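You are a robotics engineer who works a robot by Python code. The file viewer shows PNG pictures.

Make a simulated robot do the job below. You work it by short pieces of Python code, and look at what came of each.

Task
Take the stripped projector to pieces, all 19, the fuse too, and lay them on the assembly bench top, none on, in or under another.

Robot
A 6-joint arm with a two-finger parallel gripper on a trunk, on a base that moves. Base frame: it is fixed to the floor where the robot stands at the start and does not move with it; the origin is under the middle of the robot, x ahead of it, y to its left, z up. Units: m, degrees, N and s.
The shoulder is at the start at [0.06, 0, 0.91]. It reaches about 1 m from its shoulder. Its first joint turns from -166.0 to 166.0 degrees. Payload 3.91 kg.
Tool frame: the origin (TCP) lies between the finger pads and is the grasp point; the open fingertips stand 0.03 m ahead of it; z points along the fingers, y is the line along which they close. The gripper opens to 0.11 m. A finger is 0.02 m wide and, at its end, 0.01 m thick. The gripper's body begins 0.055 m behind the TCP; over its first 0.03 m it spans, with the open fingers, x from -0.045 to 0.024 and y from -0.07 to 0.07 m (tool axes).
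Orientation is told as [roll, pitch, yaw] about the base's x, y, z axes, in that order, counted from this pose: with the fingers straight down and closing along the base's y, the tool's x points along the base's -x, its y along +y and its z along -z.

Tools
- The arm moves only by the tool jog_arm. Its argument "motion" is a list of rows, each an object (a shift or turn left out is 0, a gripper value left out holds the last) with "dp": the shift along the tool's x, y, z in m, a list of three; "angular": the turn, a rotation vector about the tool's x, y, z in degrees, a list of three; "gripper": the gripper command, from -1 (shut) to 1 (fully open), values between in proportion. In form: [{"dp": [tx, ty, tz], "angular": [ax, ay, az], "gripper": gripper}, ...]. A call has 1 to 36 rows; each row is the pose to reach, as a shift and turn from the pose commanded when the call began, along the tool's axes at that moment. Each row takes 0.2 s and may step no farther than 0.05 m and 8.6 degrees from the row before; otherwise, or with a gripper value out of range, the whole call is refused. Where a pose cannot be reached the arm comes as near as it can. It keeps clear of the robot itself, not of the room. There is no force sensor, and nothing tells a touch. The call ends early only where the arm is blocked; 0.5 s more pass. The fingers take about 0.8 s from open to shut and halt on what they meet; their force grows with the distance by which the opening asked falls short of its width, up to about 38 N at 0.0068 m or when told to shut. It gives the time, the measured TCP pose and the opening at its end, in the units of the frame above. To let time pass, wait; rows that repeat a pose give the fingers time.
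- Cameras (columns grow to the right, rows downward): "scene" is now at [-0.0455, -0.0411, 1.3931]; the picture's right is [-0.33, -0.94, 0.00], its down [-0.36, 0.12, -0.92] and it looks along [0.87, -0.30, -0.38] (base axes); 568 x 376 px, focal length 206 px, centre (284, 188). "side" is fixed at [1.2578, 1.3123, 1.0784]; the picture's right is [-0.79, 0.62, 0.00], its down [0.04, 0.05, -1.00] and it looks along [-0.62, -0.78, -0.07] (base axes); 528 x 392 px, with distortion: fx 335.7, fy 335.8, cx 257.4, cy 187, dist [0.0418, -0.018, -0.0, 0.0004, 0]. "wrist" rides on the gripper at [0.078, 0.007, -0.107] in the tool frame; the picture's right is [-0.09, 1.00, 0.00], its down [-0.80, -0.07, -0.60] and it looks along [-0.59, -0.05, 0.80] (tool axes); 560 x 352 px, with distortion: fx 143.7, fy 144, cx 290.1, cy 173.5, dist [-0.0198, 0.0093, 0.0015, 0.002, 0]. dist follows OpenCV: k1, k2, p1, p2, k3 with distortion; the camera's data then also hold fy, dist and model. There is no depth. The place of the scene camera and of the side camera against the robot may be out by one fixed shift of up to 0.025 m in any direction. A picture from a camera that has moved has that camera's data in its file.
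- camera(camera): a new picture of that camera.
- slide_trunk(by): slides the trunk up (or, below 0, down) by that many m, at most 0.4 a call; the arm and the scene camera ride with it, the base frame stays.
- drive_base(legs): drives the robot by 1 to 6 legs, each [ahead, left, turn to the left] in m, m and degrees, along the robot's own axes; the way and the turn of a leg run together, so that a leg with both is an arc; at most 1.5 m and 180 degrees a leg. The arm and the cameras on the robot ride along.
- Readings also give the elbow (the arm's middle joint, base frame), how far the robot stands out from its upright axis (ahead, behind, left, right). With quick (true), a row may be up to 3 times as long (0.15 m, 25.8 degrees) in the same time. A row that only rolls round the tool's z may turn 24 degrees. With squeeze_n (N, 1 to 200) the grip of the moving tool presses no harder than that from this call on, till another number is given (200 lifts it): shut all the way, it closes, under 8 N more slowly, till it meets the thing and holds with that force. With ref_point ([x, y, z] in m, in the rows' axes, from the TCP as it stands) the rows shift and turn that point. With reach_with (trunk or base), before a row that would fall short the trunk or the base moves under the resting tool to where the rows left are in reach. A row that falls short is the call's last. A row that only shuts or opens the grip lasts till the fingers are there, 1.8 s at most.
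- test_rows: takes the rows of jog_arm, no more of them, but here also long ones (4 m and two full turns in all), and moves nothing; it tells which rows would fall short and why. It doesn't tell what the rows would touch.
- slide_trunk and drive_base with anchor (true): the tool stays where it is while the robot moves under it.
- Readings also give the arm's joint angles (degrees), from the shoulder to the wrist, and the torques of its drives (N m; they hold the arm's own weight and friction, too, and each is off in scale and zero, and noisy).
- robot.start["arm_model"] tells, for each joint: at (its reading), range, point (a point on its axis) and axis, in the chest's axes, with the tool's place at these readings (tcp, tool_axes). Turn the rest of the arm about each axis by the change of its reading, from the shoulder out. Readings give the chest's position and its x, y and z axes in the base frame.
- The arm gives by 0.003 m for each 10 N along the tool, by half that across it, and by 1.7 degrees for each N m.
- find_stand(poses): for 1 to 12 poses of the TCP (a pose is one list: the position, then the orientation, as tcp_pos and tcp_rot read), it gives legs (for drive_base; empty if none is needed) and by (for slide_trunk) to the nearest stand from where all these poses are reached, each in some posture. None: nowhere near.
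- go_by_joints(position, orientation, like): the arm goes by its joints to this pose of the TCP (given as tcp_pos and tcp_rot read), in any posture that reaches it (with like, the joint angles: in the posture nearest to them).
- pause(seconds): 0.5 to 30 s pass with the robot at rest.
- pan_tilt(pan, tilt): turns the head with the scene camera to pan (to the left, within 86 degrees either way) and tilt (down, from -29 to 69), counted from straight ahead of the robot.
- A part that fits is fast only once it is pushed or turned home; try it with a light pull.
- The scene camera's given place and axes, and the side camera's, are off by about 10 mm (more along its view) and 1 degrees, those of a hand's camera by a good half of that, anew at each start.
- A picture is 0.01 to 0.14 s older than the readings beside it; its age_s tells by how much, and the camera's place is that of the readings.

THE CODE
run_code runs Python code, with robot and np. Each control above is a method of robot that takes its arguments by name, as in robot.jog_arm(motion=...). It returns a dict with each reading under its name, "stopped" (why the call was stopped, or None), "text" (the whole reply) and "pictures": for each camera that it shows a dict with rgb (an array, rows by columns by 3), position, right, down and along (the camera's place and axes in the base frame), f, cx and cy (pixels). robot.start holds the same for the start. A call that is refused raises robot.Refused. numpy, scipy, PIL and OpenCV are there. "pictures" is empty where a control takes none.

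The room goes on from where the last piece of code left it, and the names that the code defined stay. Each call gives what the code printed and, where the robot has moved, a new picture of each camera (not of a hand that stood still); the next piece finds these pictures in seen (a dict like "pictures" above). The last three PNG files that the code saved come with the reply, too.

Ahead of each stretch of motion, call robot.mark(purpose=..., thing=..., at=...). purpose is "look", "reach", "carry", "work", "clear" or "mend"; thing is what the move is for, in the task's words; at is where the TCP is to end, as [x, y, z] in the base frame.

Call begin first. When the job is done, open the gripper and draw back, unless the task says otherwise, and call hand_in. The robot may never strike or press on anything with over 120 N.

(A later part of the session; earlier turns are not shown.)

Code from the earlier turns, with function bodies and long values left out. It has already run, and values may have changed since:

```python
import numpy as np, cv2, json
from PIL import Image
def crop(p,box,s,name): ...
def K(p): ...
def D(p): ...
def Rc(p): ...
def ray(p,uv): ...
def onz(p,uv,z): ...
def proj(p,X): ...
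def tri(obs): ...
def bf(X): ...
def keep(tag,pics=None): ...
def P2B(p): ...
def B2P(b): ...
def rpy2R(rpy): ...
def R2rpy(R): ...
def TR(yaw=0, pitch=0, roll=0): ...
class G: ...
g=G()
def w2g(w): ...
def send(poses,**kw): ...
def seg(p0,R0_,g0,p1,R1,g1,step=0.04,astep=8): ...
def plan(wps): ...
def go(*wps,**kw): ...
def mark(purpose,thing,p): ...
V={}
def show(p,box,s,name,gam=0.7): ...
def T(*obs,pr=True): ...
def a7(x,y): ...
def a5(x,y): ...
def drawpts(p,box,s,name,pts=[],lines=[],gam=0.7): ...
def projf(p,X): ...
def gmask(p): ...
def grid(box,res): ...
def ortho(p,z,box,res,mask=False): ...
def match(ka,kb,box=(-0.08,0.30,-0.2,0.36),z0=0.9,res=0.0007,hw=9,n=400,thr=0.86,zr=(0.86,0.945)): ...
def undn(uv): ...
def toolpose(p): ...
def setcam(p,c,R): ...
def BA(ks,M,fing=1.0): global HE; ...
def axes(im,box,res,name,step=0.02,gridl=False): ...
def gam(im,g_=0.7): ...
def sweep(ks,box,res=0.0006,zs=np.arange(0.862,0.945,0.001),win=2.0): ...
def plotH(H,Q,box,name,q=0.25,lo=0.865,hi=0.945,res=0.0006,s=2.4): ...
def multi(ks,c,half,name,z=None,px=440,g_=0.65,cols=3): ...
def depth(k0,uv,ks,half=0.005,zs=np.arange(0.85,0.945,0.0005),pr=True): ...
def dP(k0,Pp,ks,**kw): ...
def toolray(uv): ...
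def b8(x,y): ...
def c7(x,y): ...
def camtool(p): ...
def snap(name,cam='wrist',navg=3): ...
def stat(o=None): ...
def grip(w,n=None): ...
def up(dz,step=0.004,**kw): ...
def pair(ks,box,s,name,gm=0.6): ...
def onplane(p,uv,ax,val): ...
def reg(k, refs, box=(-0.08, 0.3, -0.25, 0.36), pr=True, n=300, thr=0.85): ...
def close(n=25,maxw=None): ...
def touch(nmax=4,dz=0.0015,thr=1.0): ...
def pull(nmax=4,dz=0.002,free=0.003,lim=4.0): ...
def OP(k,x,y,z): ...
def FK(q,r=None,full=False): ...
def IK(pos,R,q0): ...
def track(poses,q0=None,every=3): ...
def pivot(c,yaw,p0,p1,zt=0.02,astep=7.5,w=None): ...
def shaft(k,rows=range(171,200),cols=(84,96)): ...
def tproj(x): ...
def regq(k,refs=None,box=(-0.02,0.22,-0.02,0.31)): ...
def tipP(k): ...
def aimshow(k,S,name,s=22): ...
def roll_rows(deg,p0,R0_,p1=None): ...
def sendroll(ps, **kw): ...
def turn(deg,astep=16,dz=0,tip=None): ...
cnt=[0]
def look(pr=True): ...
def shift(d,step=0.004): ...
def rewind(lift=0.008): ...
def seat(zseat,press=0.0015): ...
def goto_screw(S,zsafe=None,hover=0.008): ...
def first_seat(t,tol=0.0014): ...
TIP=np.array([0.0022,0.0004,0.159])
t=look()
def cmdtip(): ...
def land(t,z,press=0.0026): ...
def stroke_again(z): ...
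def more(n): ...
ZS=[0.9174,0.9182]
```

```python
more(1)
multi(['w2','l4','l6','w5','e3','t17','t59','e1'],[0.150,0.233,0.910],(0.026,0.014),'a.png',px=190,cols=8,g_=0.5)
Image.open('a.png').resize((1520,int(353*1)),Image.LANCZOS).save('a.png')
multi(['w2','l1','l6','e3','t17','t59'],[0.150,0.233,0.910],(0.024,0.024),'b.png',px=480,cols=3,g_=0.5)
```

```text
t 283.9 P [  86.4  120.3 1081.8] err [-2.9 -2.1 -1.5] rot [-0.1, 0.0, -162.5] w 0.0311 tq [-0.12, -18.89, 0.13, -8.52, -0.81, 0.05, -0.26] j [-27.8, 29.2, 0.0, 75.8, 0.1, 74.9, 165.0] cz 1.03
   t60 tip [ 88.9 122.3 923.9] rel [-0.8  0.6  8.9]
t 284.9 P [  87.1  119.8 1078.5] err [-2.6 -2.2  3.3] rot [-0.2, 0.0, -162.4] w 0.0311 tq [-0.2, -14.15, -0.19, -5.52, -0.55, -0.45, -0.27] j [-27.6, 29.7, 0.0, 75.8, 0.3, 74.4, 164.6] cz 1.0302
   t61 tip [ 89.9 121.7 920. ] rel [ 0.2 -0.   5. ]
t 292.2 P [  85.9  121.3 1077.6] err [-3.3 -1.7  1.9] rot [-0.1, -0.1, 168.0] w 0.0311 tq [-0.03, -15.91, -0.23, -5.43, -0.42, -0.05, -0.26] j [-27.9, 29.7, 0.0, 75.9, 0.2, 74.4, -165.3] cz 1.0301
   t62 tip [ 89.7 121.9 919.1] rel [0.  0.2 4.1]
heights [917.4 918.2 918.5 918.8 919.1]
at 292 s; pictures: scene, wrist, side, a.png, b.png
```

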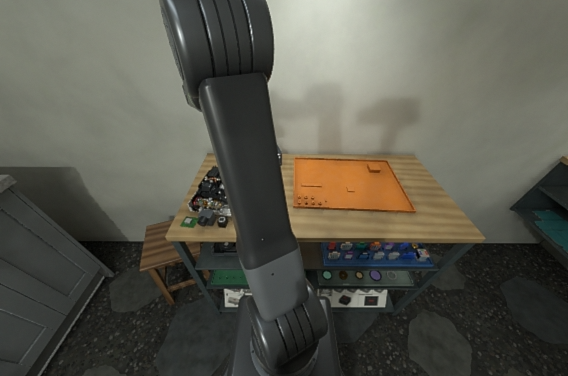

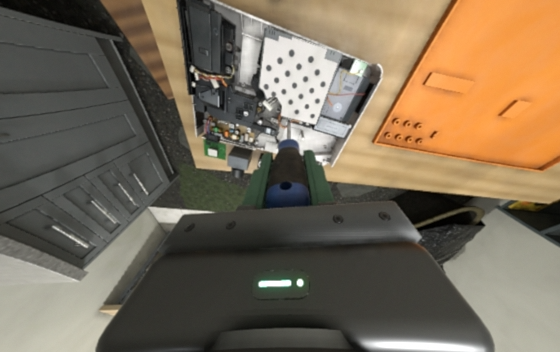

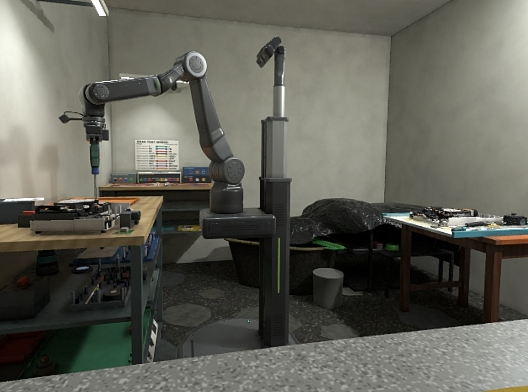

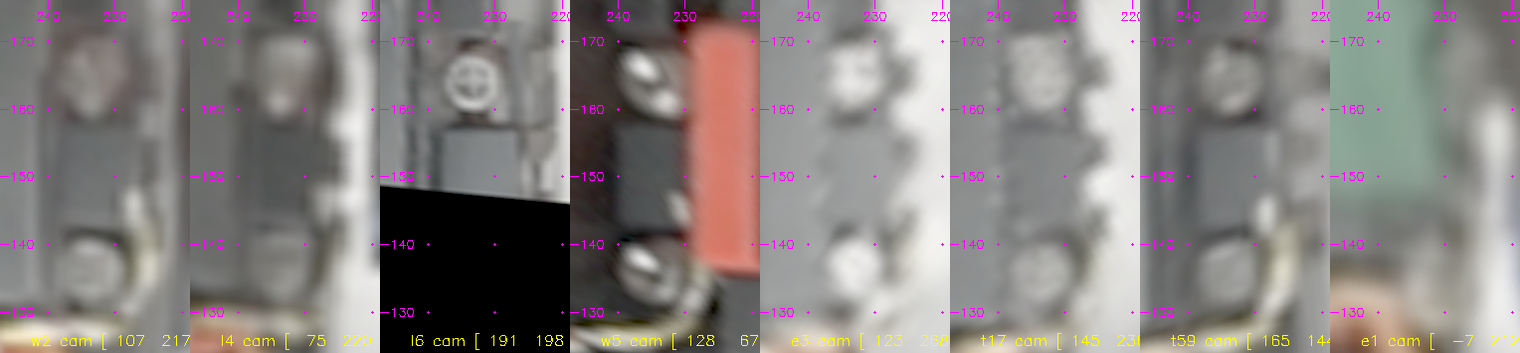

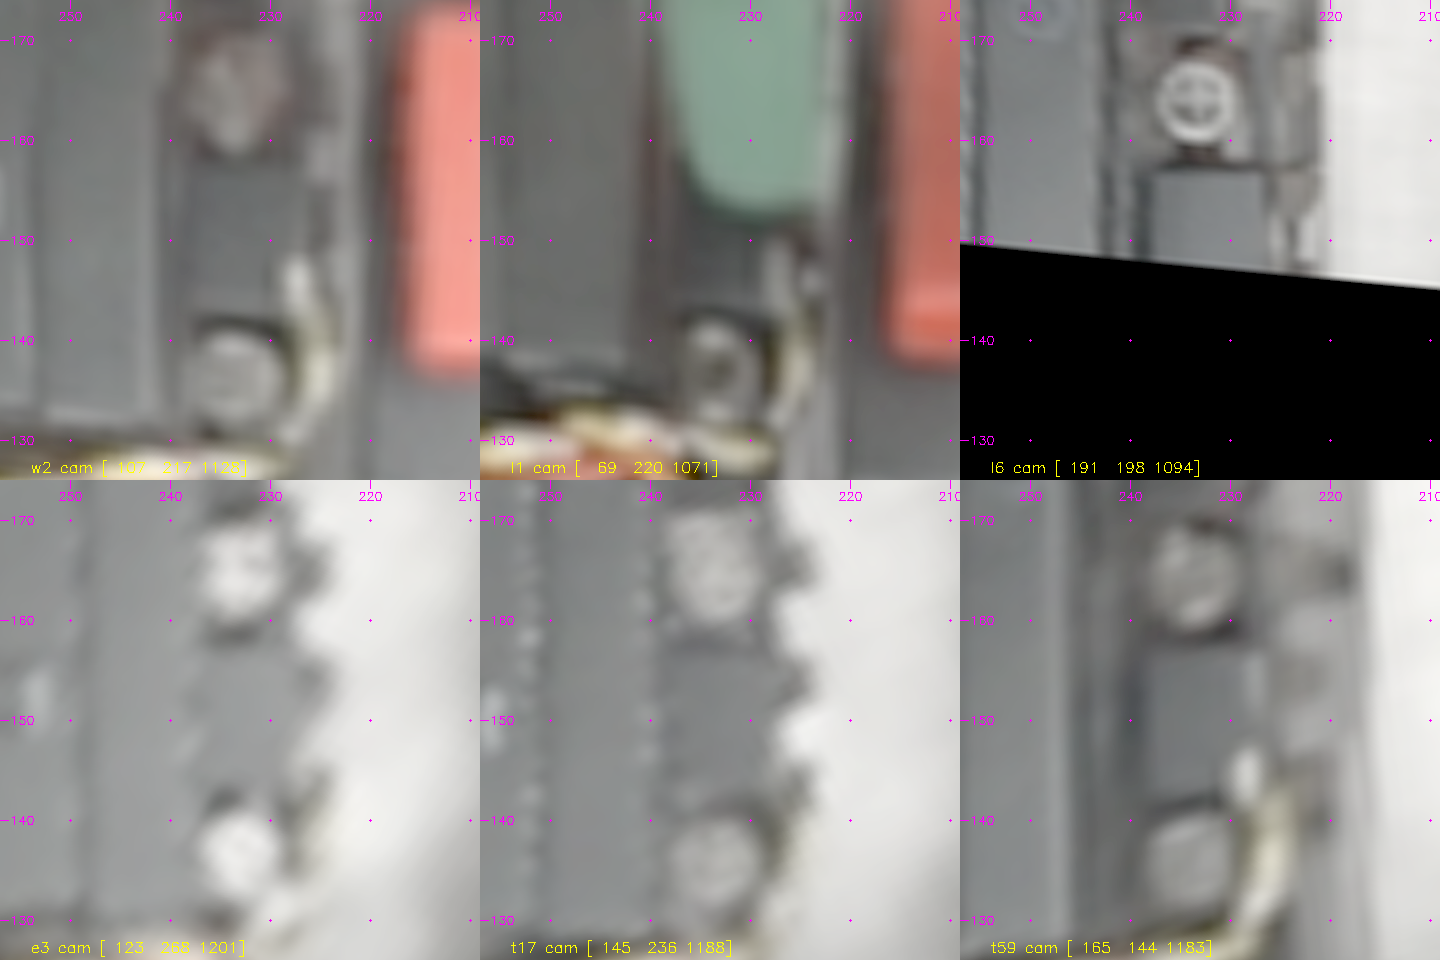

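```python
mark('reach','screw',[0.134,0.233,1.075])
go({'p':B2P(g.pos)+[0,0,0.01],'step':0.005},{'p':B2P(g.pos)+[0,0,0.03],'step':0.02})
t=goto_screw([0.1366,0.2335,0.912],zsafe=0.946,hover=0.009)
aimshow('t%d'%cnt[0],g.S,'b.png')
```

```text
t 293.9 P [  88.1  121.2 1104.3] err [-1.1 -1.8 -1.4] rot [-0.1, -0.2, 167.9] w 0.0311 tq [-0.89, -18.59, -0.06, -8.49, -0.92, 0.04, -0.2] j [-27.9, 28.5, 0.0, 73.0, 0.2, 78.6, -165.3] cz 1.03
t 297.6 P [ 133.7  229.9 1079.5] err [-2.2 -2.8 -0.5] rot [0.0, 0.0, -156.5] w 0.0311 tq [-0.07, -24.43, -0.15, -8.55, -0.82, -0.01, -0.29] j [-33.6, 42.0, 0.0, 55.7, 0.0, 82.1, 164.9] cz 1.03
   t63 tip [136.7 232.2 920.7] rel [ 0.1 -1.3  8.7]
at 298 s; pictures: scene, wrist, side, b.png
```

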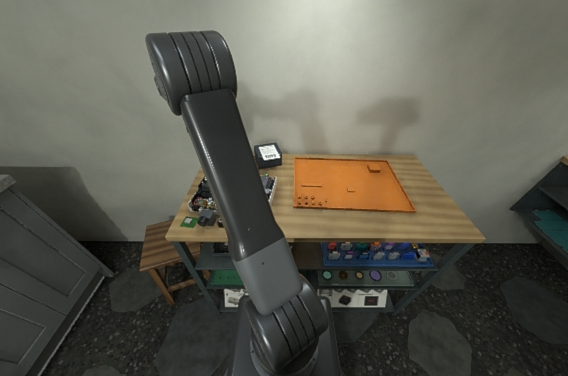

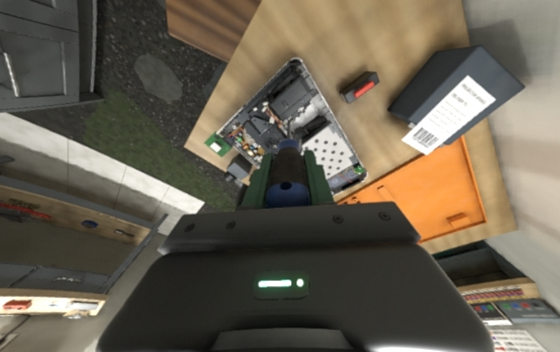

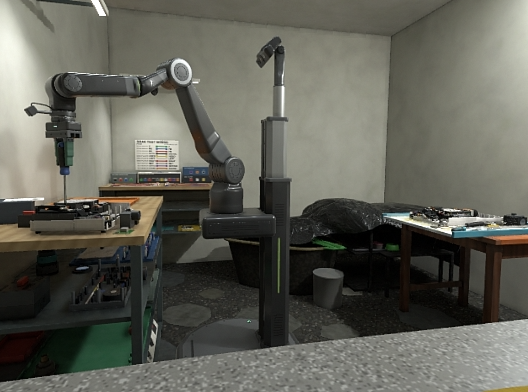

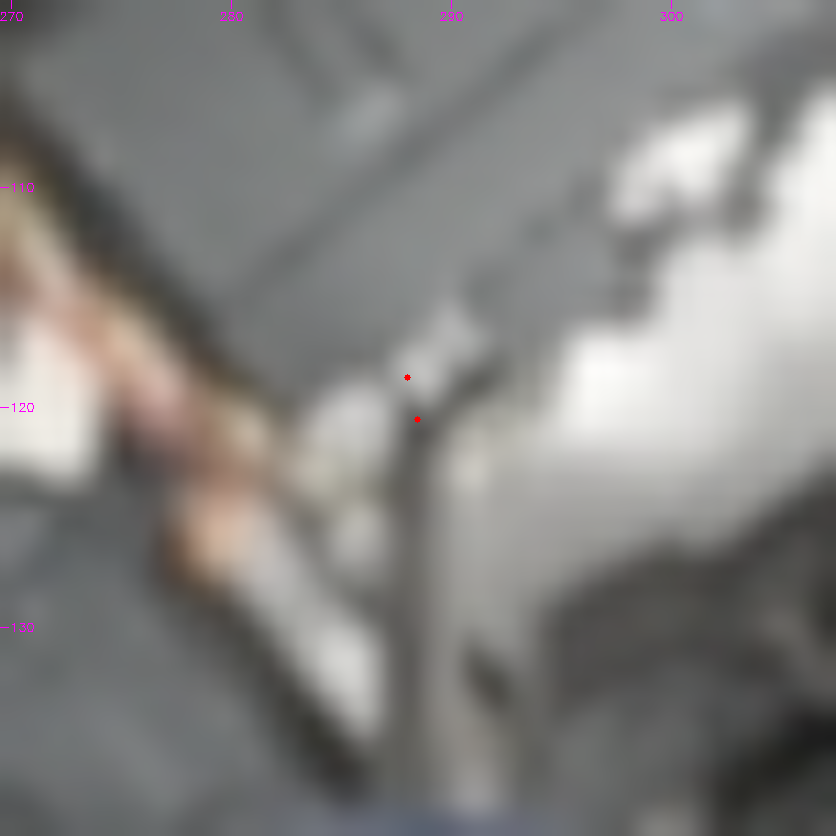

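```python
def feel(t,z):
    tq0=g.r['joint torques'][1];e_=g.S[:2]-t[:2]
    if np.linalg.norm(e_)>0.0022:
        shift([*(e_*0.85),-0.002]);t=look();e_=g.S[:2]-t[:2]
    b=B2P(g.pos)+[*(e_*0.7),0]
    go({'p':b+[0,0,-0.001]},{'p':b+[0,0,z-cmdtip()[2]],'step':0.003})
    for i in range(4):
        if g.r['joint torques'][1]-tq0>2.0: break
        shift([0,0,-0.0015])
    return look()
mark('work','screw',[0.134,0.233,1.07])
t=feel(t,0.9105);aimshow('t%d'%cnt[0],[*g.S[:2],t[2]],'a.png')
```

```text
t 298.7 P [ 132.9  231.4 1073.4] err [-2.8 -2.1  3.9] rot [0.4, 0.1, -156.5] w 0.0311 tq [-1.83, -19.77, -0.16, -5.94, 0.02, -0.3, -0.22] j [-33.9, 42.3, 0.0, 56.5, -0.4, 81.0, 165.3] cz 1.0302
   t64 tip [136.3 233.8 913.3] rel [-0.3  0.3  1.3]
at 299 s; pictures: scene, wrist, side, a.png
```

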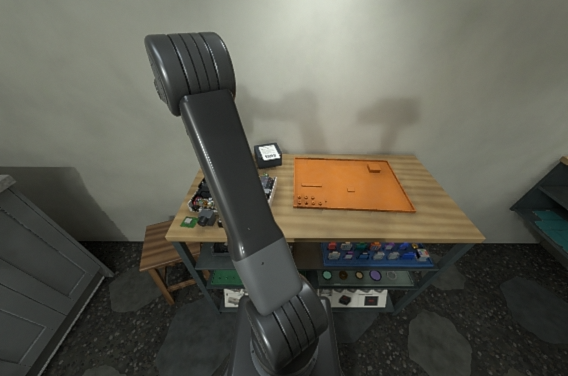

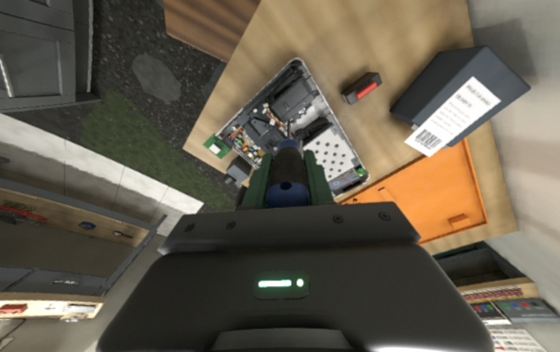

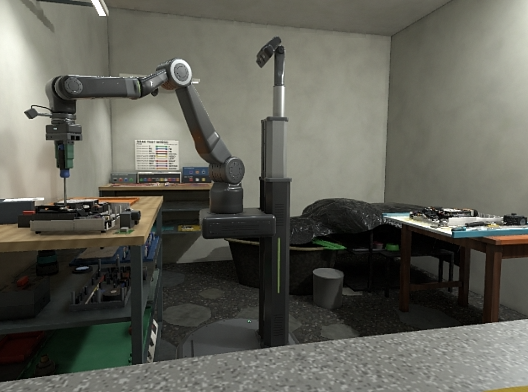

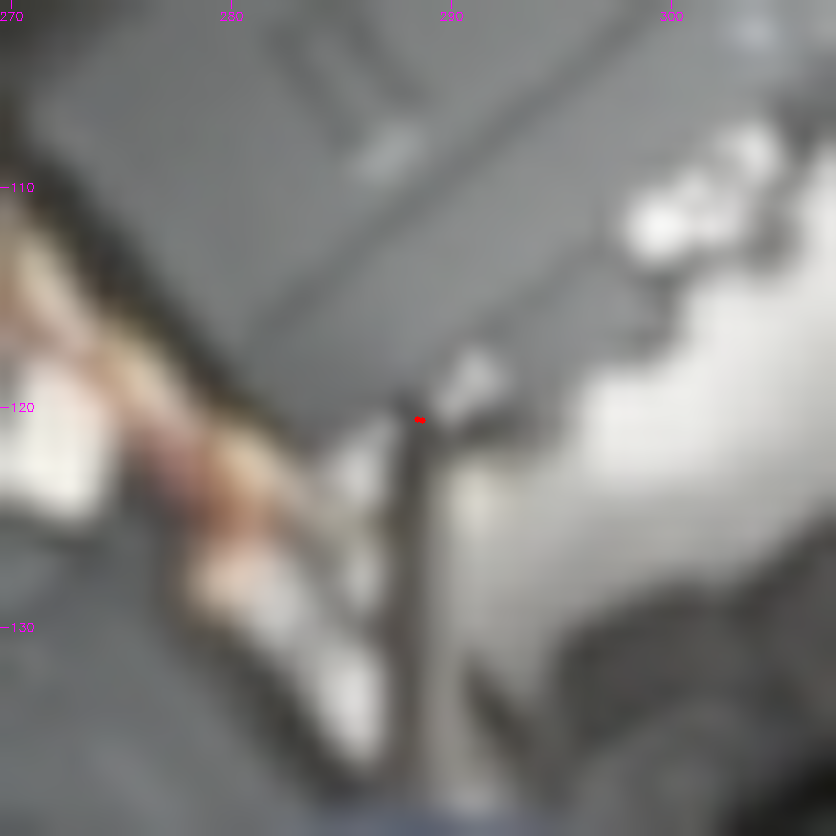

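```python
turn(150,dz=-0.0005);look();k0='t%d'%cnt[0]
turn(g.r['joint angles'][6]+166,dz=0.0004);t=look();ZS=[t[2]]
pair([k0,'t%d'%cnt[0]],(274,106,304,140),20,'a.png',0.7)
```

```text
t 301.2 P [ 137.8  234.6 1071.5] err [-1.6 -1.3  2.5] rot [-0.1, -0.2, -6.4] w 0.0311 tq [-0.83, -19.19, -0.27, -5.83, -0.47, 0.09, -0.29] j [-33.7, 43.0, 0.0, 55.3, -0.1, 81.5, 15.0] cz 1.03
   t65 tip [136.2 233.4 912.5] rel [-0.4 -0.1  0.5]
t 303.9 P [ 132.8  232.9 1072.5] err [-2.4 -1.6  3.1] rot [0.3, 0.1, 174.4] w 0.0311 tq [0.02, -20.42, -0.18, -5.88, -0.24, -0.31, -0.26] j [-33.9, 42.5, 0.0, 56.2, -0.2, 81.3, -165.5] cz 1.03
   t66 tip [136.  233.8 912.7] rel [-0.6  0.3  0.7]
at 304 s; pictures: scene, wrist, side, a.png
```

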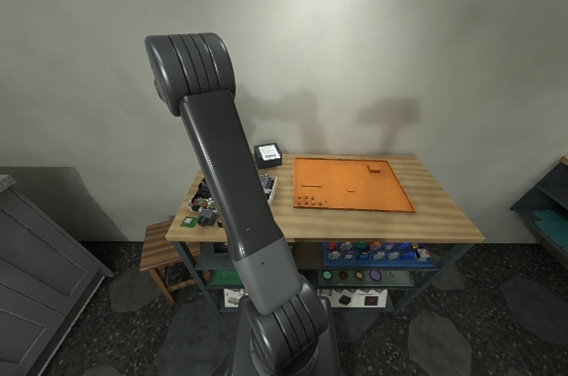

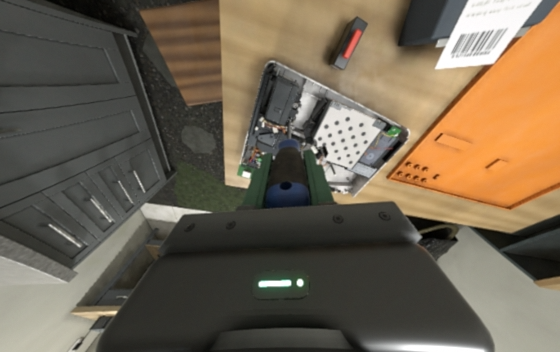

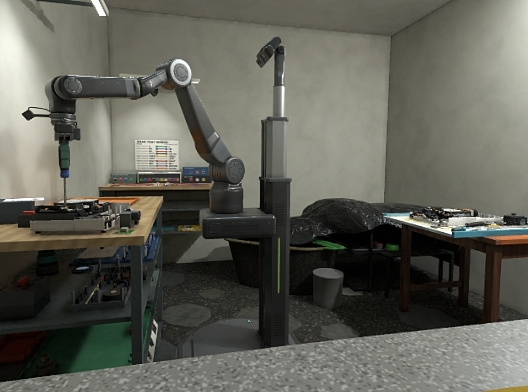

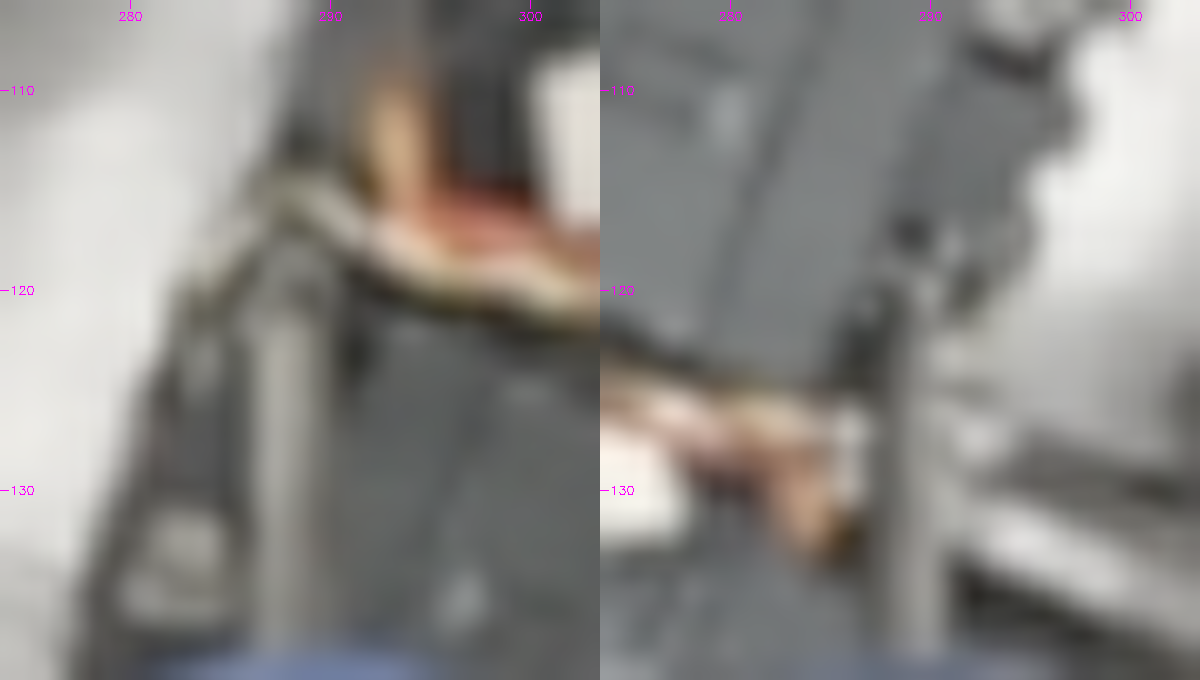

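```python
g.S=np.array([0.1362,0.2336,0.912]);more(4)
```

```text
t 307.9 P [ 134.   233.5 1075.9] err [-1.8 -0.1 -1.3] rot [0.1, -0.1, -156.0] w 0.0311 tq [-1.05, -25.12, -0.05, -8.52, -1.01, -0.13, -0.24] j [-33.8, 42.2, 0.0, 55.8, -0.2, 81.9, 164.7] cz 1.03
   t67 tip [136.5 234.5 917.6] rel [0.3 0.9 5.6]
t 308.9 P [ 133.1  232.4 1072.5] err [-2.5 -0.6  3.4] rot [0.0, 0.0, -155.9] w 0.0311 tq [-0.84, -18.55, -0.12, -5.28, -0.49, -0.43, -0.2] j [-33.7, 42.4, 0.0, 56.2, -0.1, 81.3, 164.5] cz 1.0298
   t68 tip [136.2 233.8 913.7] rel [-0.   0.2  1.7]
t 313.5 P [ 132.8  232.8 1072.9] err [-2.2 -1.2  3.3] rot [0.1, 0.2, 174.3] w 0.0311 tq [-0.54, -19.39, -0.04, -5.24, -0.33, -0.14, -0.29] j [-33.8, 42.4, 0.0, 56.3, 0.0, 81.1, -165.7] cz 1.0296
   t69 tip [136.1 233.7 913.1] rel [-0.1  0.1  1.1]
t 317.6 P [ 133.6  233.7 1077.7] err [-2.   0.7  0.1] rot [0.2, -0.2, -156.2] w 0.0313 tq [-0.43, -24.07, 0.04, -8.62, -0.81, 0.01, -0.22] j [-33.9, 42.2, 0.0, 55.5, -0.2, 82.2, 164.8] cz 1.0308
   t70 tip [135.9 234.6 919. ] rel [-0.3  1.   7. ]
t 318.6 P [ 135.   232.5 1074.3] err [-0.7  0.   4.8] rot [0.2, -0.1, -156.2] w 0.0313 tq [-0.33, -17.3, -0.12, -5.07, -0.2, -0.29, -0.29] j [-33.8, 42.4, 0.0, 55.9, -0.2, 81.5, 164.7] cz 1.0308
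   t71 tip [136.4 233.6 915.1] rel [ 0.2 -0.   3.1]
t 323.2 P [ 132.4  232.5 1071.3] err [-2.8 -0.9  1.3] rot [0.1, 0.9, 174.4] w 0.0313 tq [-0.15, -19.7, -0.23, -5.5, -0.64, 0.73, -0.29] j [-33.9, 42.0, 0.0, 56.9, -0.2, 80.2, -165.6] cz 1.0306
   t72 tip [137.6 234.7 912.7] rel [1.4 1.1 0.7]
t 327.2 P [ 132.7  231.8 1076.1] err [-3.  -0.7 -1.1] rot [0.2, -0.2, -155.9] w 0.0313 tq [-0.33, -23.94, -0.2, -8.78, -0.86, 0.0, -0.21] j [-33.8, 42.2, 0.0, 55.8, -0.2, 82.0, 164.6] cz 1.0306
   t73 tip [135.7 233.5 917.6] rel [-0.5 -0.1  5.6]
t 328.4 P [ 133.5  231.5 1074.9] err [-2.6 -1.   5.8] rot [0.1, 0.1, -155.8] w 0.0313 tq [-0.92, -16.66, -0.1, -4.65, -0.33, 0.05, -0.17] j [-33.7, 42.3, 0.0, 56.0, 0.0, 81.5, 164.4] cz 1.0302
   t74 tip [135.9 233.5 915.9] rel [-0.3 -0.1  3.9]
   not in the recess
t 329.3 P [ 134.2  230.  1075.9] err [-1.9 -2.5 -1.3] rot [0.1, -0.3, -155.9] w 0.0313 tq [-1.37, -24.83, -0.26, -8.14, -0.99, -0.08, -0.19] j [-33.7, 42.3, 0.0, 55.9, -0.2, 82.0, 164.4] cz 1.0306
   t75 tip [136.5 231.8 916.5] rel [ 0.3 -1.8  4.5]
t 330.4 P [ 132.6  232.7 1074.6] err [-3.3 -0.9  5.5] rot [0.4, -0.1, -155.9] w 0.0313 tq [-1.22, -17.03, -0.14, -4.47, 0.03, -0.23, -0.18] j [-33.9, 42.4, 0.0, 56.0, -0.4, 81.6, 164.6] cz 1.0309
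   t76 tip [136.2 233.1 915.8] rel [ 0.  -0.5  3.8]
   not in the recess
t 331.4 P [ 134.2  231.8 1077.3] err [-1.7 -1.8  0.1] rot [0.2, -0.1, -155.9] w 0.0313 tq [-0.67, -24.78, -0.21, -8.16, -0.92, -0.12, -0.2] j [-33.8, 42.3, 0.0, 55.6, -0.2, 82.2, 164.5] cz 1.0301
   t77 tip [136.6 233.3 917.4] rel [ 0.4 -0.3  5.4]
t 332.5 P [ 134.   233.1 1072.9] err [-1.7 -0.6  3.8] rot [0.3, 0.3, -155.9] w 0.0313 tq [-0.98, -18.59, -0.13, -5.13, -0.34, 0.31, -0.17] j [-33.8, 42.4, 0.0, 56.2, -0.2, 81.0, 164.6] cz 1.0304
   t78 tip [137.3 235.7 913.8] rel [1.1 2.1 1.8]
   not in the recess
t 333.5 P [ 132.6  233.5 1076.2] err [-3.1 -0.3 -1. ] rot [0.2, -0.3, -155.9] w 0.0313 tq [-0.91, -24.04, -0.13, -8.62, -0.96, 0.04, -0.2] j [-33.9, 42.3, 0.0, 55.7, -0.2, 82.1, 164.6] cz 1.0302
   t79 tip [135.3 234.  917.1] rel [-0.9  0.4  5.1]
CHECK
heights [912.7 913.1 912.7]
at 333 s; pictures: scene, wrist, side
```

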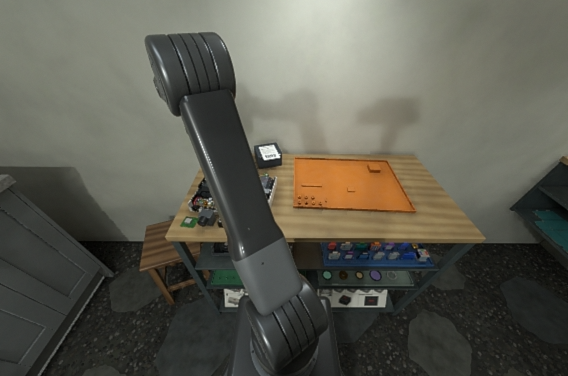

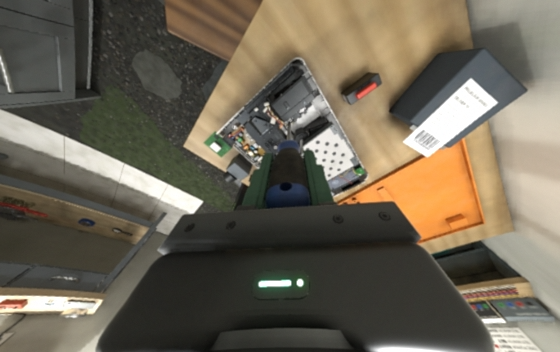

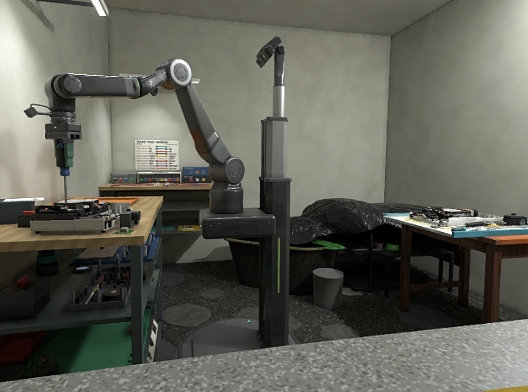

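```python
multi(['t63','t67','t70','t73','t75','t77','t79','t72'],[0.142,0.231,0.913],0.02,'a.png',px=380,cols=4,g_=0.7)
pair(['t66','t69','t72','t78'],(276,110,302,140),14,'b.png',0.7)
```

```text
at 333 s; pictures: a.png, b.png
```

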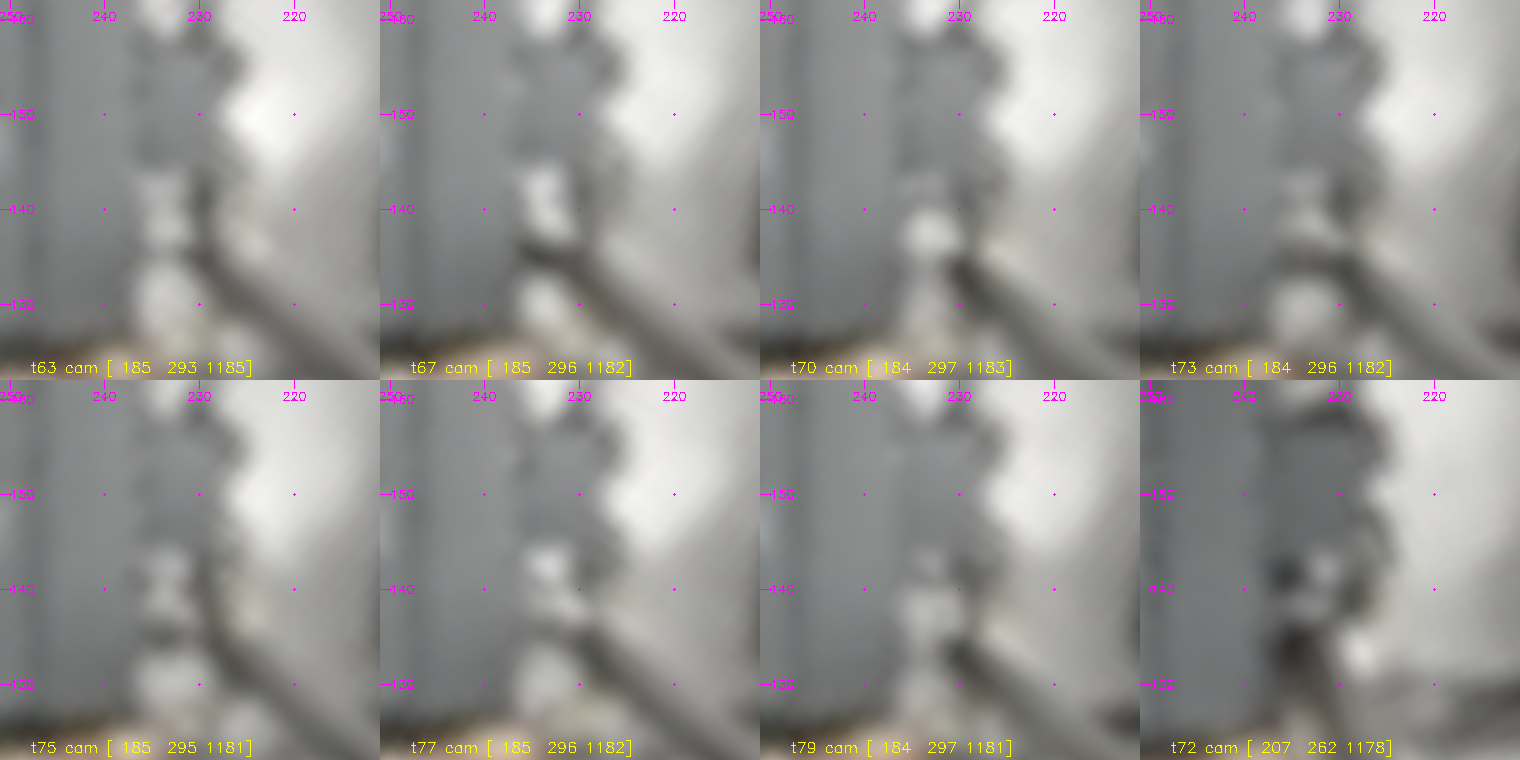

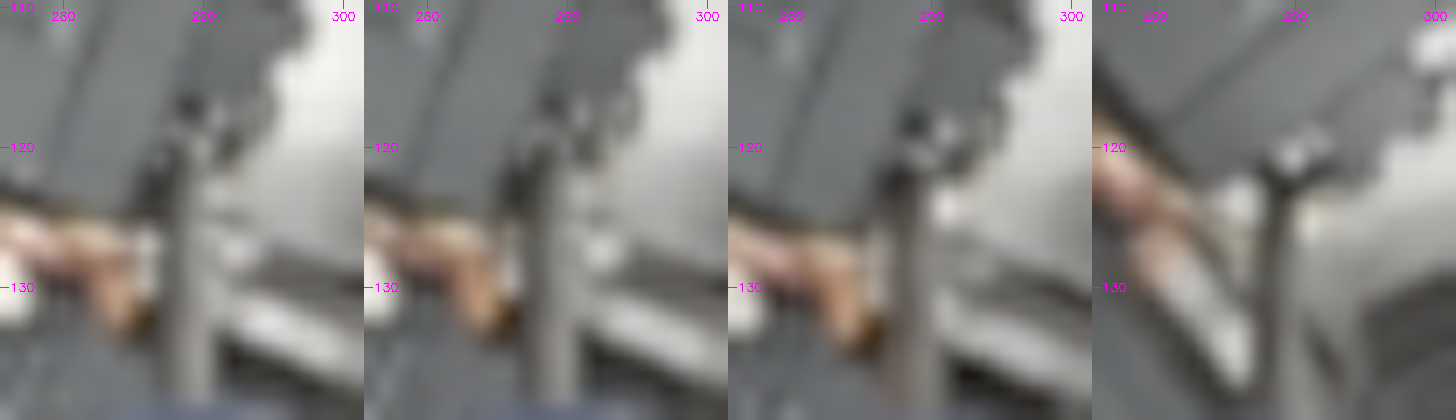

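```python
def edges(k):
    im=V[k]['rgb'].astype(float);c=(im[...,2]-im[...,0])/(im.sum(-1)+30);out=[]
    for r0,r1,c0,c1,sg in((143,151,285,292,1),(178,187,292,298,-1)):
        v=c[r0:r1,c0:c1].mean(1);a,b=v[:2].mean(),v[-2:].mean();f=(v-b)/(a-b);out.append(r0-0.5+np.clip(f,0,1).sum())
    return np.array(out)
for k in ['v11','e1','e5','t3','t16','t21','t35','t38','t45','t53','t59','t62','t63','t64','t66','t67','t69','t70','t71','t72','t73','t74','t77','t78','t79']:
    print(k,edges(k).round(2),end=' | ')
print()
for x in([0.011,0,0.037],[0.016,0,-0.022]): print(tproj(x),tproj(np.add(x,[.001,0,0]))-tproj(x),tproj(np.add(x,[0,0,.001]))-tproj(x))
```

```text
v11 [146.67 181.71] | e1 [146.7  181.66] | e5 [146.55 181.73] | t3 [146.51 181.65] | t16 [146.59 181.59] | t21 [146.47 181.6 ] | t35 [146.49 181.79] | t38 [146.47 181.72] | t45 [146.53 181.67] | t53 [146.53 181.87] | t59 [146.54 181.83] | t62 [146.45 181.81] | t63 [146.44 181.81] | t64 [146.44 181.83] | t66 [146.46 181.89] | t67 [146.48 181.77] | t69 [146.48 181.89] | t70 [147.1  182.52] | t71 [147.07 182.57] | t72 [147.01 182.55] | t73 [147.08 182.46] | t74 [147.1 182.5] | t77 [147.11 182.46] | t78 [147.09 182.44] | t79 [147.13 182.47] | 
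[287.1383 146.3749] [-0.0939 -0.8394] [ 0.0086 -0.41  ]
[285.7117 176.1379] [-0.1481 -1.0758] [ 0.0227 -0.8294]
at 333 s; pictures: none, as the robot has not moved
```

```python
TIP=np.array([0.0005,0.0004,0.159]);E0=edges('t79')
t=tipP('t79');print((t-g.S)*1000)
t=land(t,0.9136)
if t is not None:
    turn(165);look();k0='t%d'%cnt[0]
    turn(g.r['joint angles'][6]+166,dz=0.0004);t=look()
    pair([k0,'t%d'%cnt[0]],(274,106,304,140),20,'a.png',0.7);print(edges('t%d'%cnt[0])-E0)
```

```text
[-1.7955 -1.0702  5.1274]
t 334.4 P [ 135.1  233.6 1073.6] err [-1.6 -0.8  3.6] rot [0.0, 0.0, -155.9] w 0.0313 tq [-0.17, -19.52, -0.16, -5.84, -0.58, -0.12, -0.26] j [-33.8, 42.7, 0.0, 55.6, 0.0, 81.7, 164.5] cz 1.0304
   t80 tip [136.2 234.1 914. ] rel [0.  0.5 2. ]
t 337.1 P [ 136.1  232.3 1072. ] err [-1.9 -2.3  2. ] rot [-0.1, 0.0, 8.9] w 0.0313 tq [-0.37, -19.74, -0.2, -6.31, -0.46, 0.0, -0.26] j [-33.7, 42.8, 0.0, 55.6, -0.1, 81.5, -0.4] cz 1.0289
   t81 tip [136.1 233.  913.2] rel [-0.1 -0.6  1.2]
t 339.8 P [ 133.9  233.3 1073.2] err [-2.8 -1.4  2.8] rot [0.1, 0.3, 174.6] w 0.0313 tq [-0.56, -21.91, -0.06, -6.68, -0.6, -0.02, -0.28] j [-33.8, 42.6, 0.0, 55.9, -0.1, 81.2, -165.9] cz 1.0288
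   t82 tip [136.5 234.1 913.2] rel [0.3 0.5 1.2]
[-0.0322  0.0594]
at 340 s; pictures: scene, wrist, side, a.png
```

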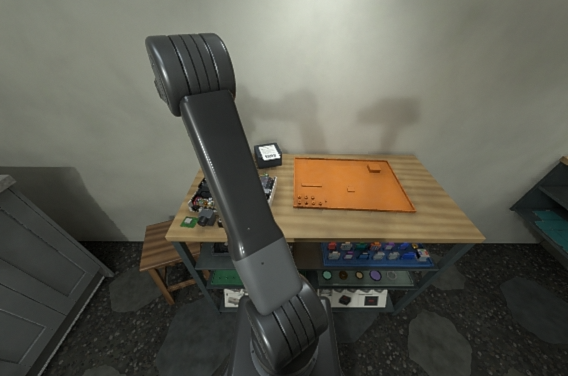

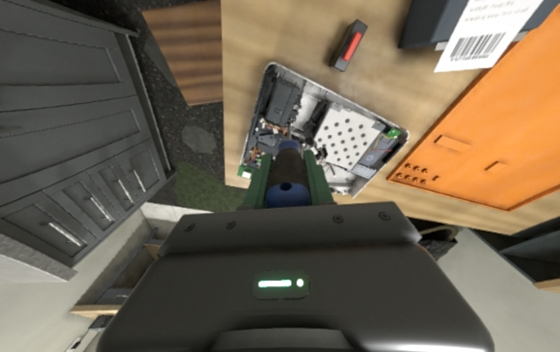

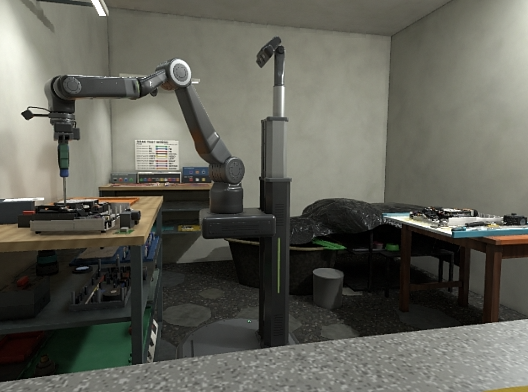

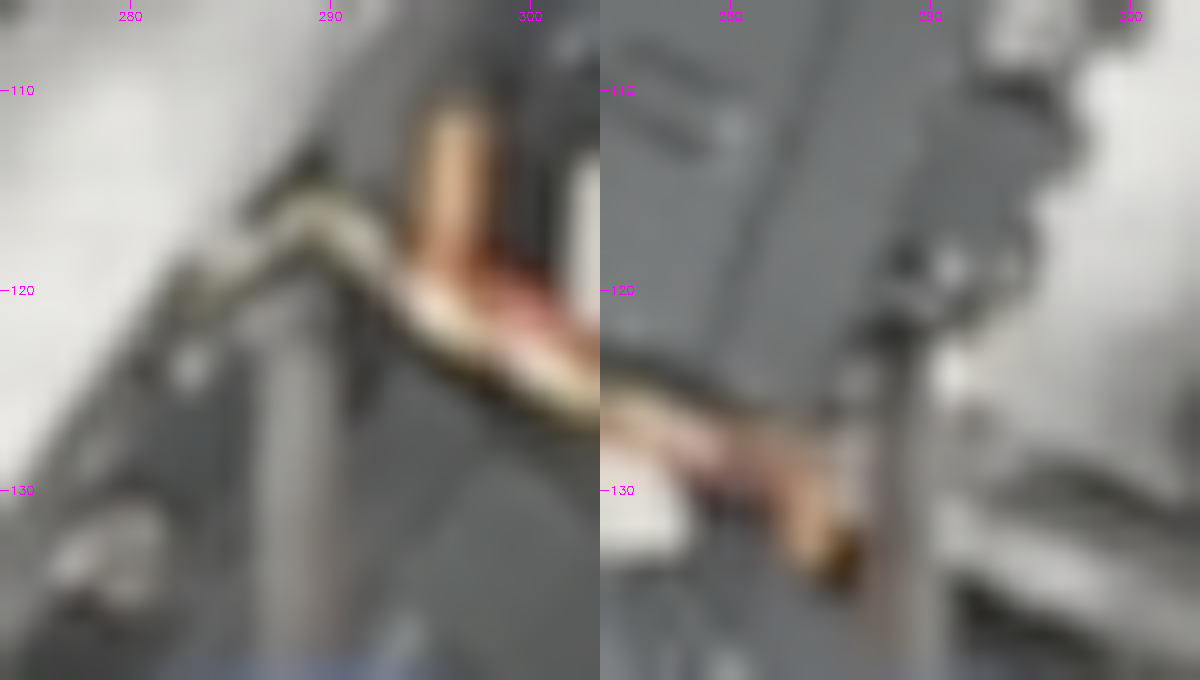

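```python
TIP=np.array([0.0001,0.0004,0.158]);ZS=[0.9127,0.9131,0.9137,0.9142];g.S=np.array([0.1362,0.2336,0.912])
more(1);print(edges('t%d'%cnt[0])-E0)
if len(ZS)==5 and ZS[-1]-ZS[-2]<0.0005:
    mark('reach','screw',[0.164,0.233,1.075])
    go({'p':B2P(g.pos)+[0,0,0.01],'step':0.005})
    t=goto_screw([0.1646,0.2336,0.912],zsafe=0.928,hover=0.008)
    mark('work','screw',[0.164,0.233,1.07])
    t=feel(t,0.9105);aimshow('t%d'%cnt[0],[*g.S[:2],t[2]],'a.png');print(edges('t%d'%cnt[0])-E0)
```

```text
t 343.8 P [ 134.7  232.9 1077.9] err [-1.8 -1.6  0.2] rot [0.1, -0.1, -156.4] w 0.0313 tq [-0.73, -24.17, -0.05, -9.02, -0.9, 0.0, -0.27] j [-33.9, 42.4, 0.0, 55.3, -0.2, 82.3, 165.2] cz 1.0285
   t83 tip [136.  233.3 920. ] rel [-0.2 -0.3  8. ]
t 344.8 P [ 133.4  233.9 1074.5] err [-3.3 -0.7  4.9] rot [0.2, 0.0, -156.3] w 0.0313 tq [-0.26, -18.75, -0.15, -5.89, -0.16, -0.29, -0.33] j [-34.0, 42.6, 0.0, 55.8, -0.3, 81.5, 165.2] cz 1.0296
   t84 tip [135.6 234.  915.2] rel [-0.6  0.4  3.2]
t 352.0 P [ 133.8  232.6 1071.6] err [-3.  -2.2  1.5] rot [0.2, 0.2, 174.6] w 0.0313 tq [-0.86, -21.42, 0.01, -6.62, -0.59, -0.06, -0.27] j [-33.9, 42.6, 0.0, 56.0, -0.2, 81.2, -165.8] cz 1.0294
   t85 tip [135.7 234.1 914.3] rel [-0.5  0.5  2.3]
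heights [912.7 913.1 913.7 914.2 914.3]
[-0.1178  0.0212]
t 352.8 P [ 134.4  234.5 1079.7] err [-2.4 -0.4 -0.4] rot [0.1, 0.1, 174.6] w 0.0313 tq [-1.13, -24.34, -0.02, -8.94, -0.99, 0.07, -0.22] j [-33.9, 42.3, 0.0, 55.2, -0.1, 82.4, -165.8] cz 1.0301
t 356.5 P [ 162.5  234.4 1077.1] err [-2.5 -0.1 -0.9] rot [0.4, 0.2, -158.3] w 0.0313 tq [-1.02, -25.95, 0.1, -8.62, -0.96, -0.11, -0.29] j [-32.2, 45.4, 0.0, 50.1, -0.1, 84.1, 165.3] cz 1.0301
   t86 tip [163.3 234.3 918.3] rel [-1.3  0.7  6.3]
t 357.6 P [ 162.2  232.4 1070.4] err [-3.7 -1.6  1.9] rot [-0.2, 0.0, -158.1] w 0.0313 tq [-0.3, -21.39, -0.14, -6.52, -0.87, -0.59, -0.22] j [-31.9, 46.1, 0.0, 50.0, 0.2, 83.9, 164.8] cz 1.0303
   t87 tip [163.8 233.8 912.7] rel [-0.8  0.2  0.7]
[-0.0989  0.0186]
at 358 s; pictures: scene, wrist, side, a.png
```

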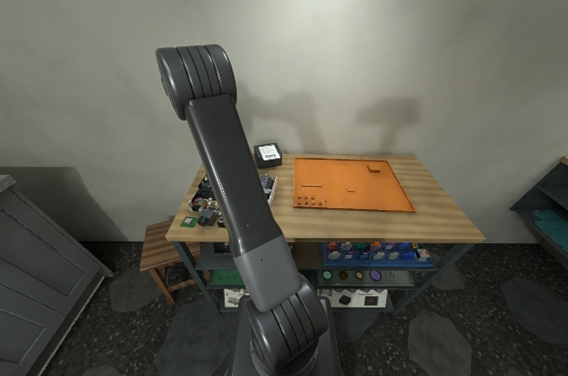

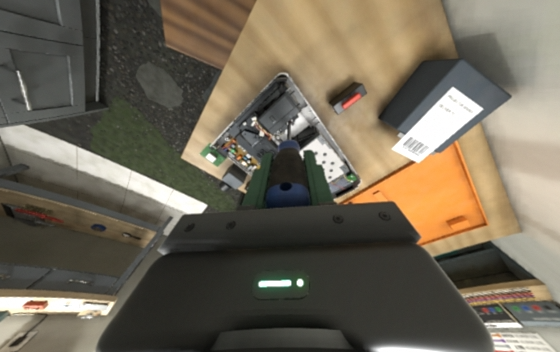

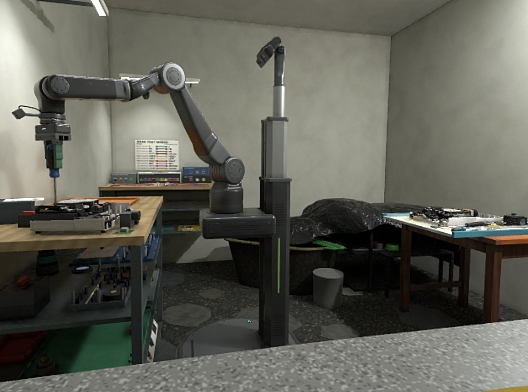

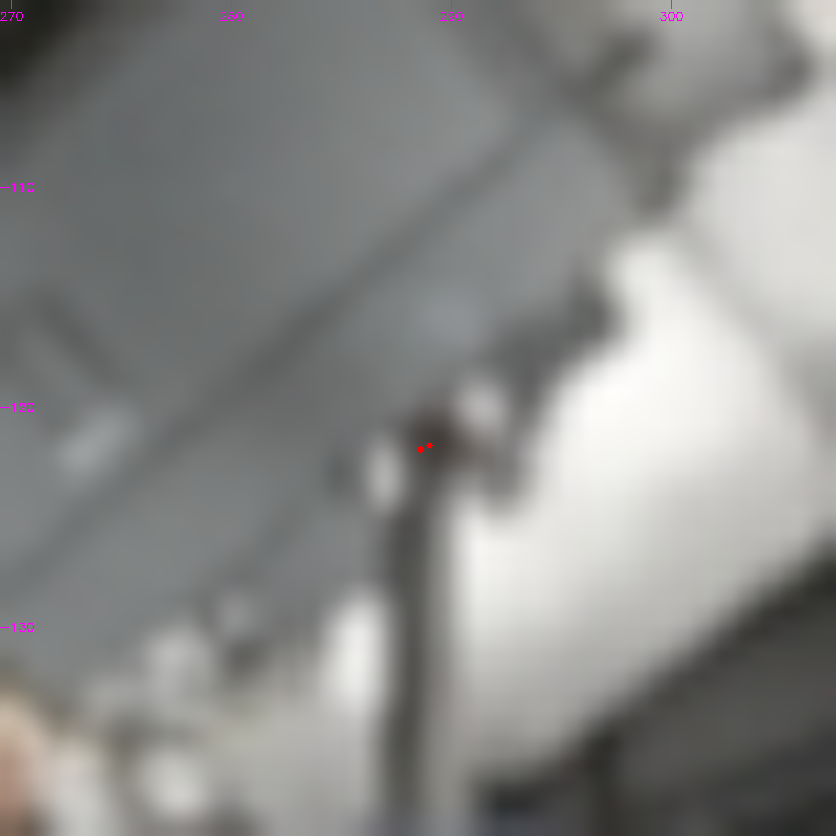

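```python
turn(g.r['joint angles'][6]+166,dz=-0.0003);t=look();ZS=[t[2]];g.S=np.array([(0.1638+t[0])/2,(0.2338+t[1])/2,0.912])
def more(n):
    for i in range(n):
        t=stroke_again(ZS[-1]+0.0002);de=edges('t%d'%cnt[0])-E0
        if t is None or t[2]>ZS[-1]+0.0016 or np.abs(de).max()>0.3: print('CHECK',de);break
        ZS.append(t[2])
    print('heights',np.round(np.array(ZS)*1000,1))
more(3)
```

```text
t 362.2 P [ 164.4  234.7 1070.6] err [-1.7  0.5  2.4] rot [-0.2, -0.2, 172.4] w 0.0313 tq [-0.53, -22.12, -0.18, -6.8, -0.59, -0.12, -0.28] j [-32.0, 46.2, 0.0, 49.8, 0.2, 84.1, -165.6] cz 1.0301
   t88 tip [163.7 234.  912.3] rel [-0.9  0.4  0.3]
t 366.4 P [ 163.   231.7 1075.2] err [-2.9 -2.3 -0.8] rot [0.0, -0.1, -157.8] w 0.0313 tq [-0.23, -25.67, -0.06, -8.87, -0.87, 0.01, -0.2] j [-32.0, 45.8, 0.0, 49.7, -0.1, 84.6, 164.7] cz 1.0301
   t89 tip [164.2 232.5 917.4] rel [ 0.4 -1.3  5.4]
t 367.4 P [ 163.5  235.4 1070.4] err [-2.2  0.6  2.5] rot [0.0, -0.1, -157.7] w 0.0313 tq [-0.73, -19.66, -0.29, -5.76, -0.49, -0.37, -0.25] j [-32.1, 46.1, 0.0, 49.9, 0.0, 84.1, 164.7] cz 1.0303
   t90 tip [164.1 234.  913.5] rel [0.3 0.1 1.5]
t 372.1 P [ 163.9  235.3 1070.1] err [-1.9  0.3  1.7] rot [-0.1, -0.3, 172.6] w 0.0313 tq [-0.45, -20.0, -0.15, -5.66, -0.34, -0.2, -0.22] j [-32.0, 46.1, 0.0, 49.8, 0.1, 84.1, -165.8] cz 1.0311
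   t91 tip [164.  233.9 913. ] rel [0.2 0.  1. ]
t 376.0 P [ 162.4  233.9 1076.3] err [-3.3 -0.9 -0.4] rot [0.1, 0.0, -158.1] w 0.0313 tq [-0.92, -26.33, -0.2, -8.4, -0.99, -0.17, -0.29] j [-32.1, 45.8, 0.0, 49.8, -0.1, 84.4, 165.1] cz 1.03
   t92 tip [164.4 233.9 916.7] rel [ 0.6 -0.   4.7]
t 377.1 P [ 161.7  235.3 1071.8] err [-3.6  0.5  3.2] rot [0.1, -0.1, -158.0] w 0.0313 tq [-1.12, -20.21, 0.07, -5.79, -0.45, -0.34, -0.23] j [-32.1, 46.0, 0.0, 50.1, -0.1, 83.9, 165.0] cz 1.0304
   t93 tip [163.8 233.9 913.2] rel [ 0.  -0.   1.2]
t 381.7 P [ 162.7  233.8 1071.1] err [-2.7 -1.2  2. ] rot [-0.1, -0.3, 172.7] w 0.0313 tq [-0.81, -21.13, -0.25, -6.5, -0.55, -0.19, -0.28] j [-32.0, 46.1, 0.0, 49.7, 0.2, 84.2, -165.8] cz 1.0302
   t94 tip [163.9 233.8 913.8] rel [ 0.1 -0.1  1.8]
t 385.7 P [ 163.4  233.9 1076.2] err [-1.9 -0.9 -1.3] rot [0.1, -0.1, -158.0] w 0.0313 tq [-0.91, -25.5, -0.08, -8.33, -0.97, -0.1, -0.23] j [-32.1, 45.7, 0.0, 49.7, -0.1, 84.7, 164.9] cz 1.0302
   t95 tip [163.5 233.2 918. ] rel [-0.2 -0.7  6. ]
t 386.8 P [ 163.3  234.5 1073.6] err [-2.2 -0.7  4.2] rot [0.0, 0.0, -157.9] w 0.0313 tq [-0.35, -19.91, -0.38, -5.13, -0.33, -0.38, -0.32] j [-32.1, 46.0, 0.0, 49.9, 0.0, 84.1, 164.8] cz 1.0313
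   t96 tip [164.  234.  914.5] rel [0.3 0.1 2.5]
t 391.5 P [ 162.9  234.4 1073.1] err [-2.7 -1.   3.2] rot [0.1, 0.2, 172.9] w 0.0313 tq [-0.83, -21.65, -0.24, -6.25, -0.04, -0.1, -0.21] j [-32.1, 45.8, 0.0, 50.3, -0.1, 83.6, -165.9] cz 1.0311
   t97 tip [164.1 233.9 914.2] rel [0.4 0.  2.2]
heights [912.3 913.  913.8 914.2]
at 391 s; pictures: scene, wrist, side
```

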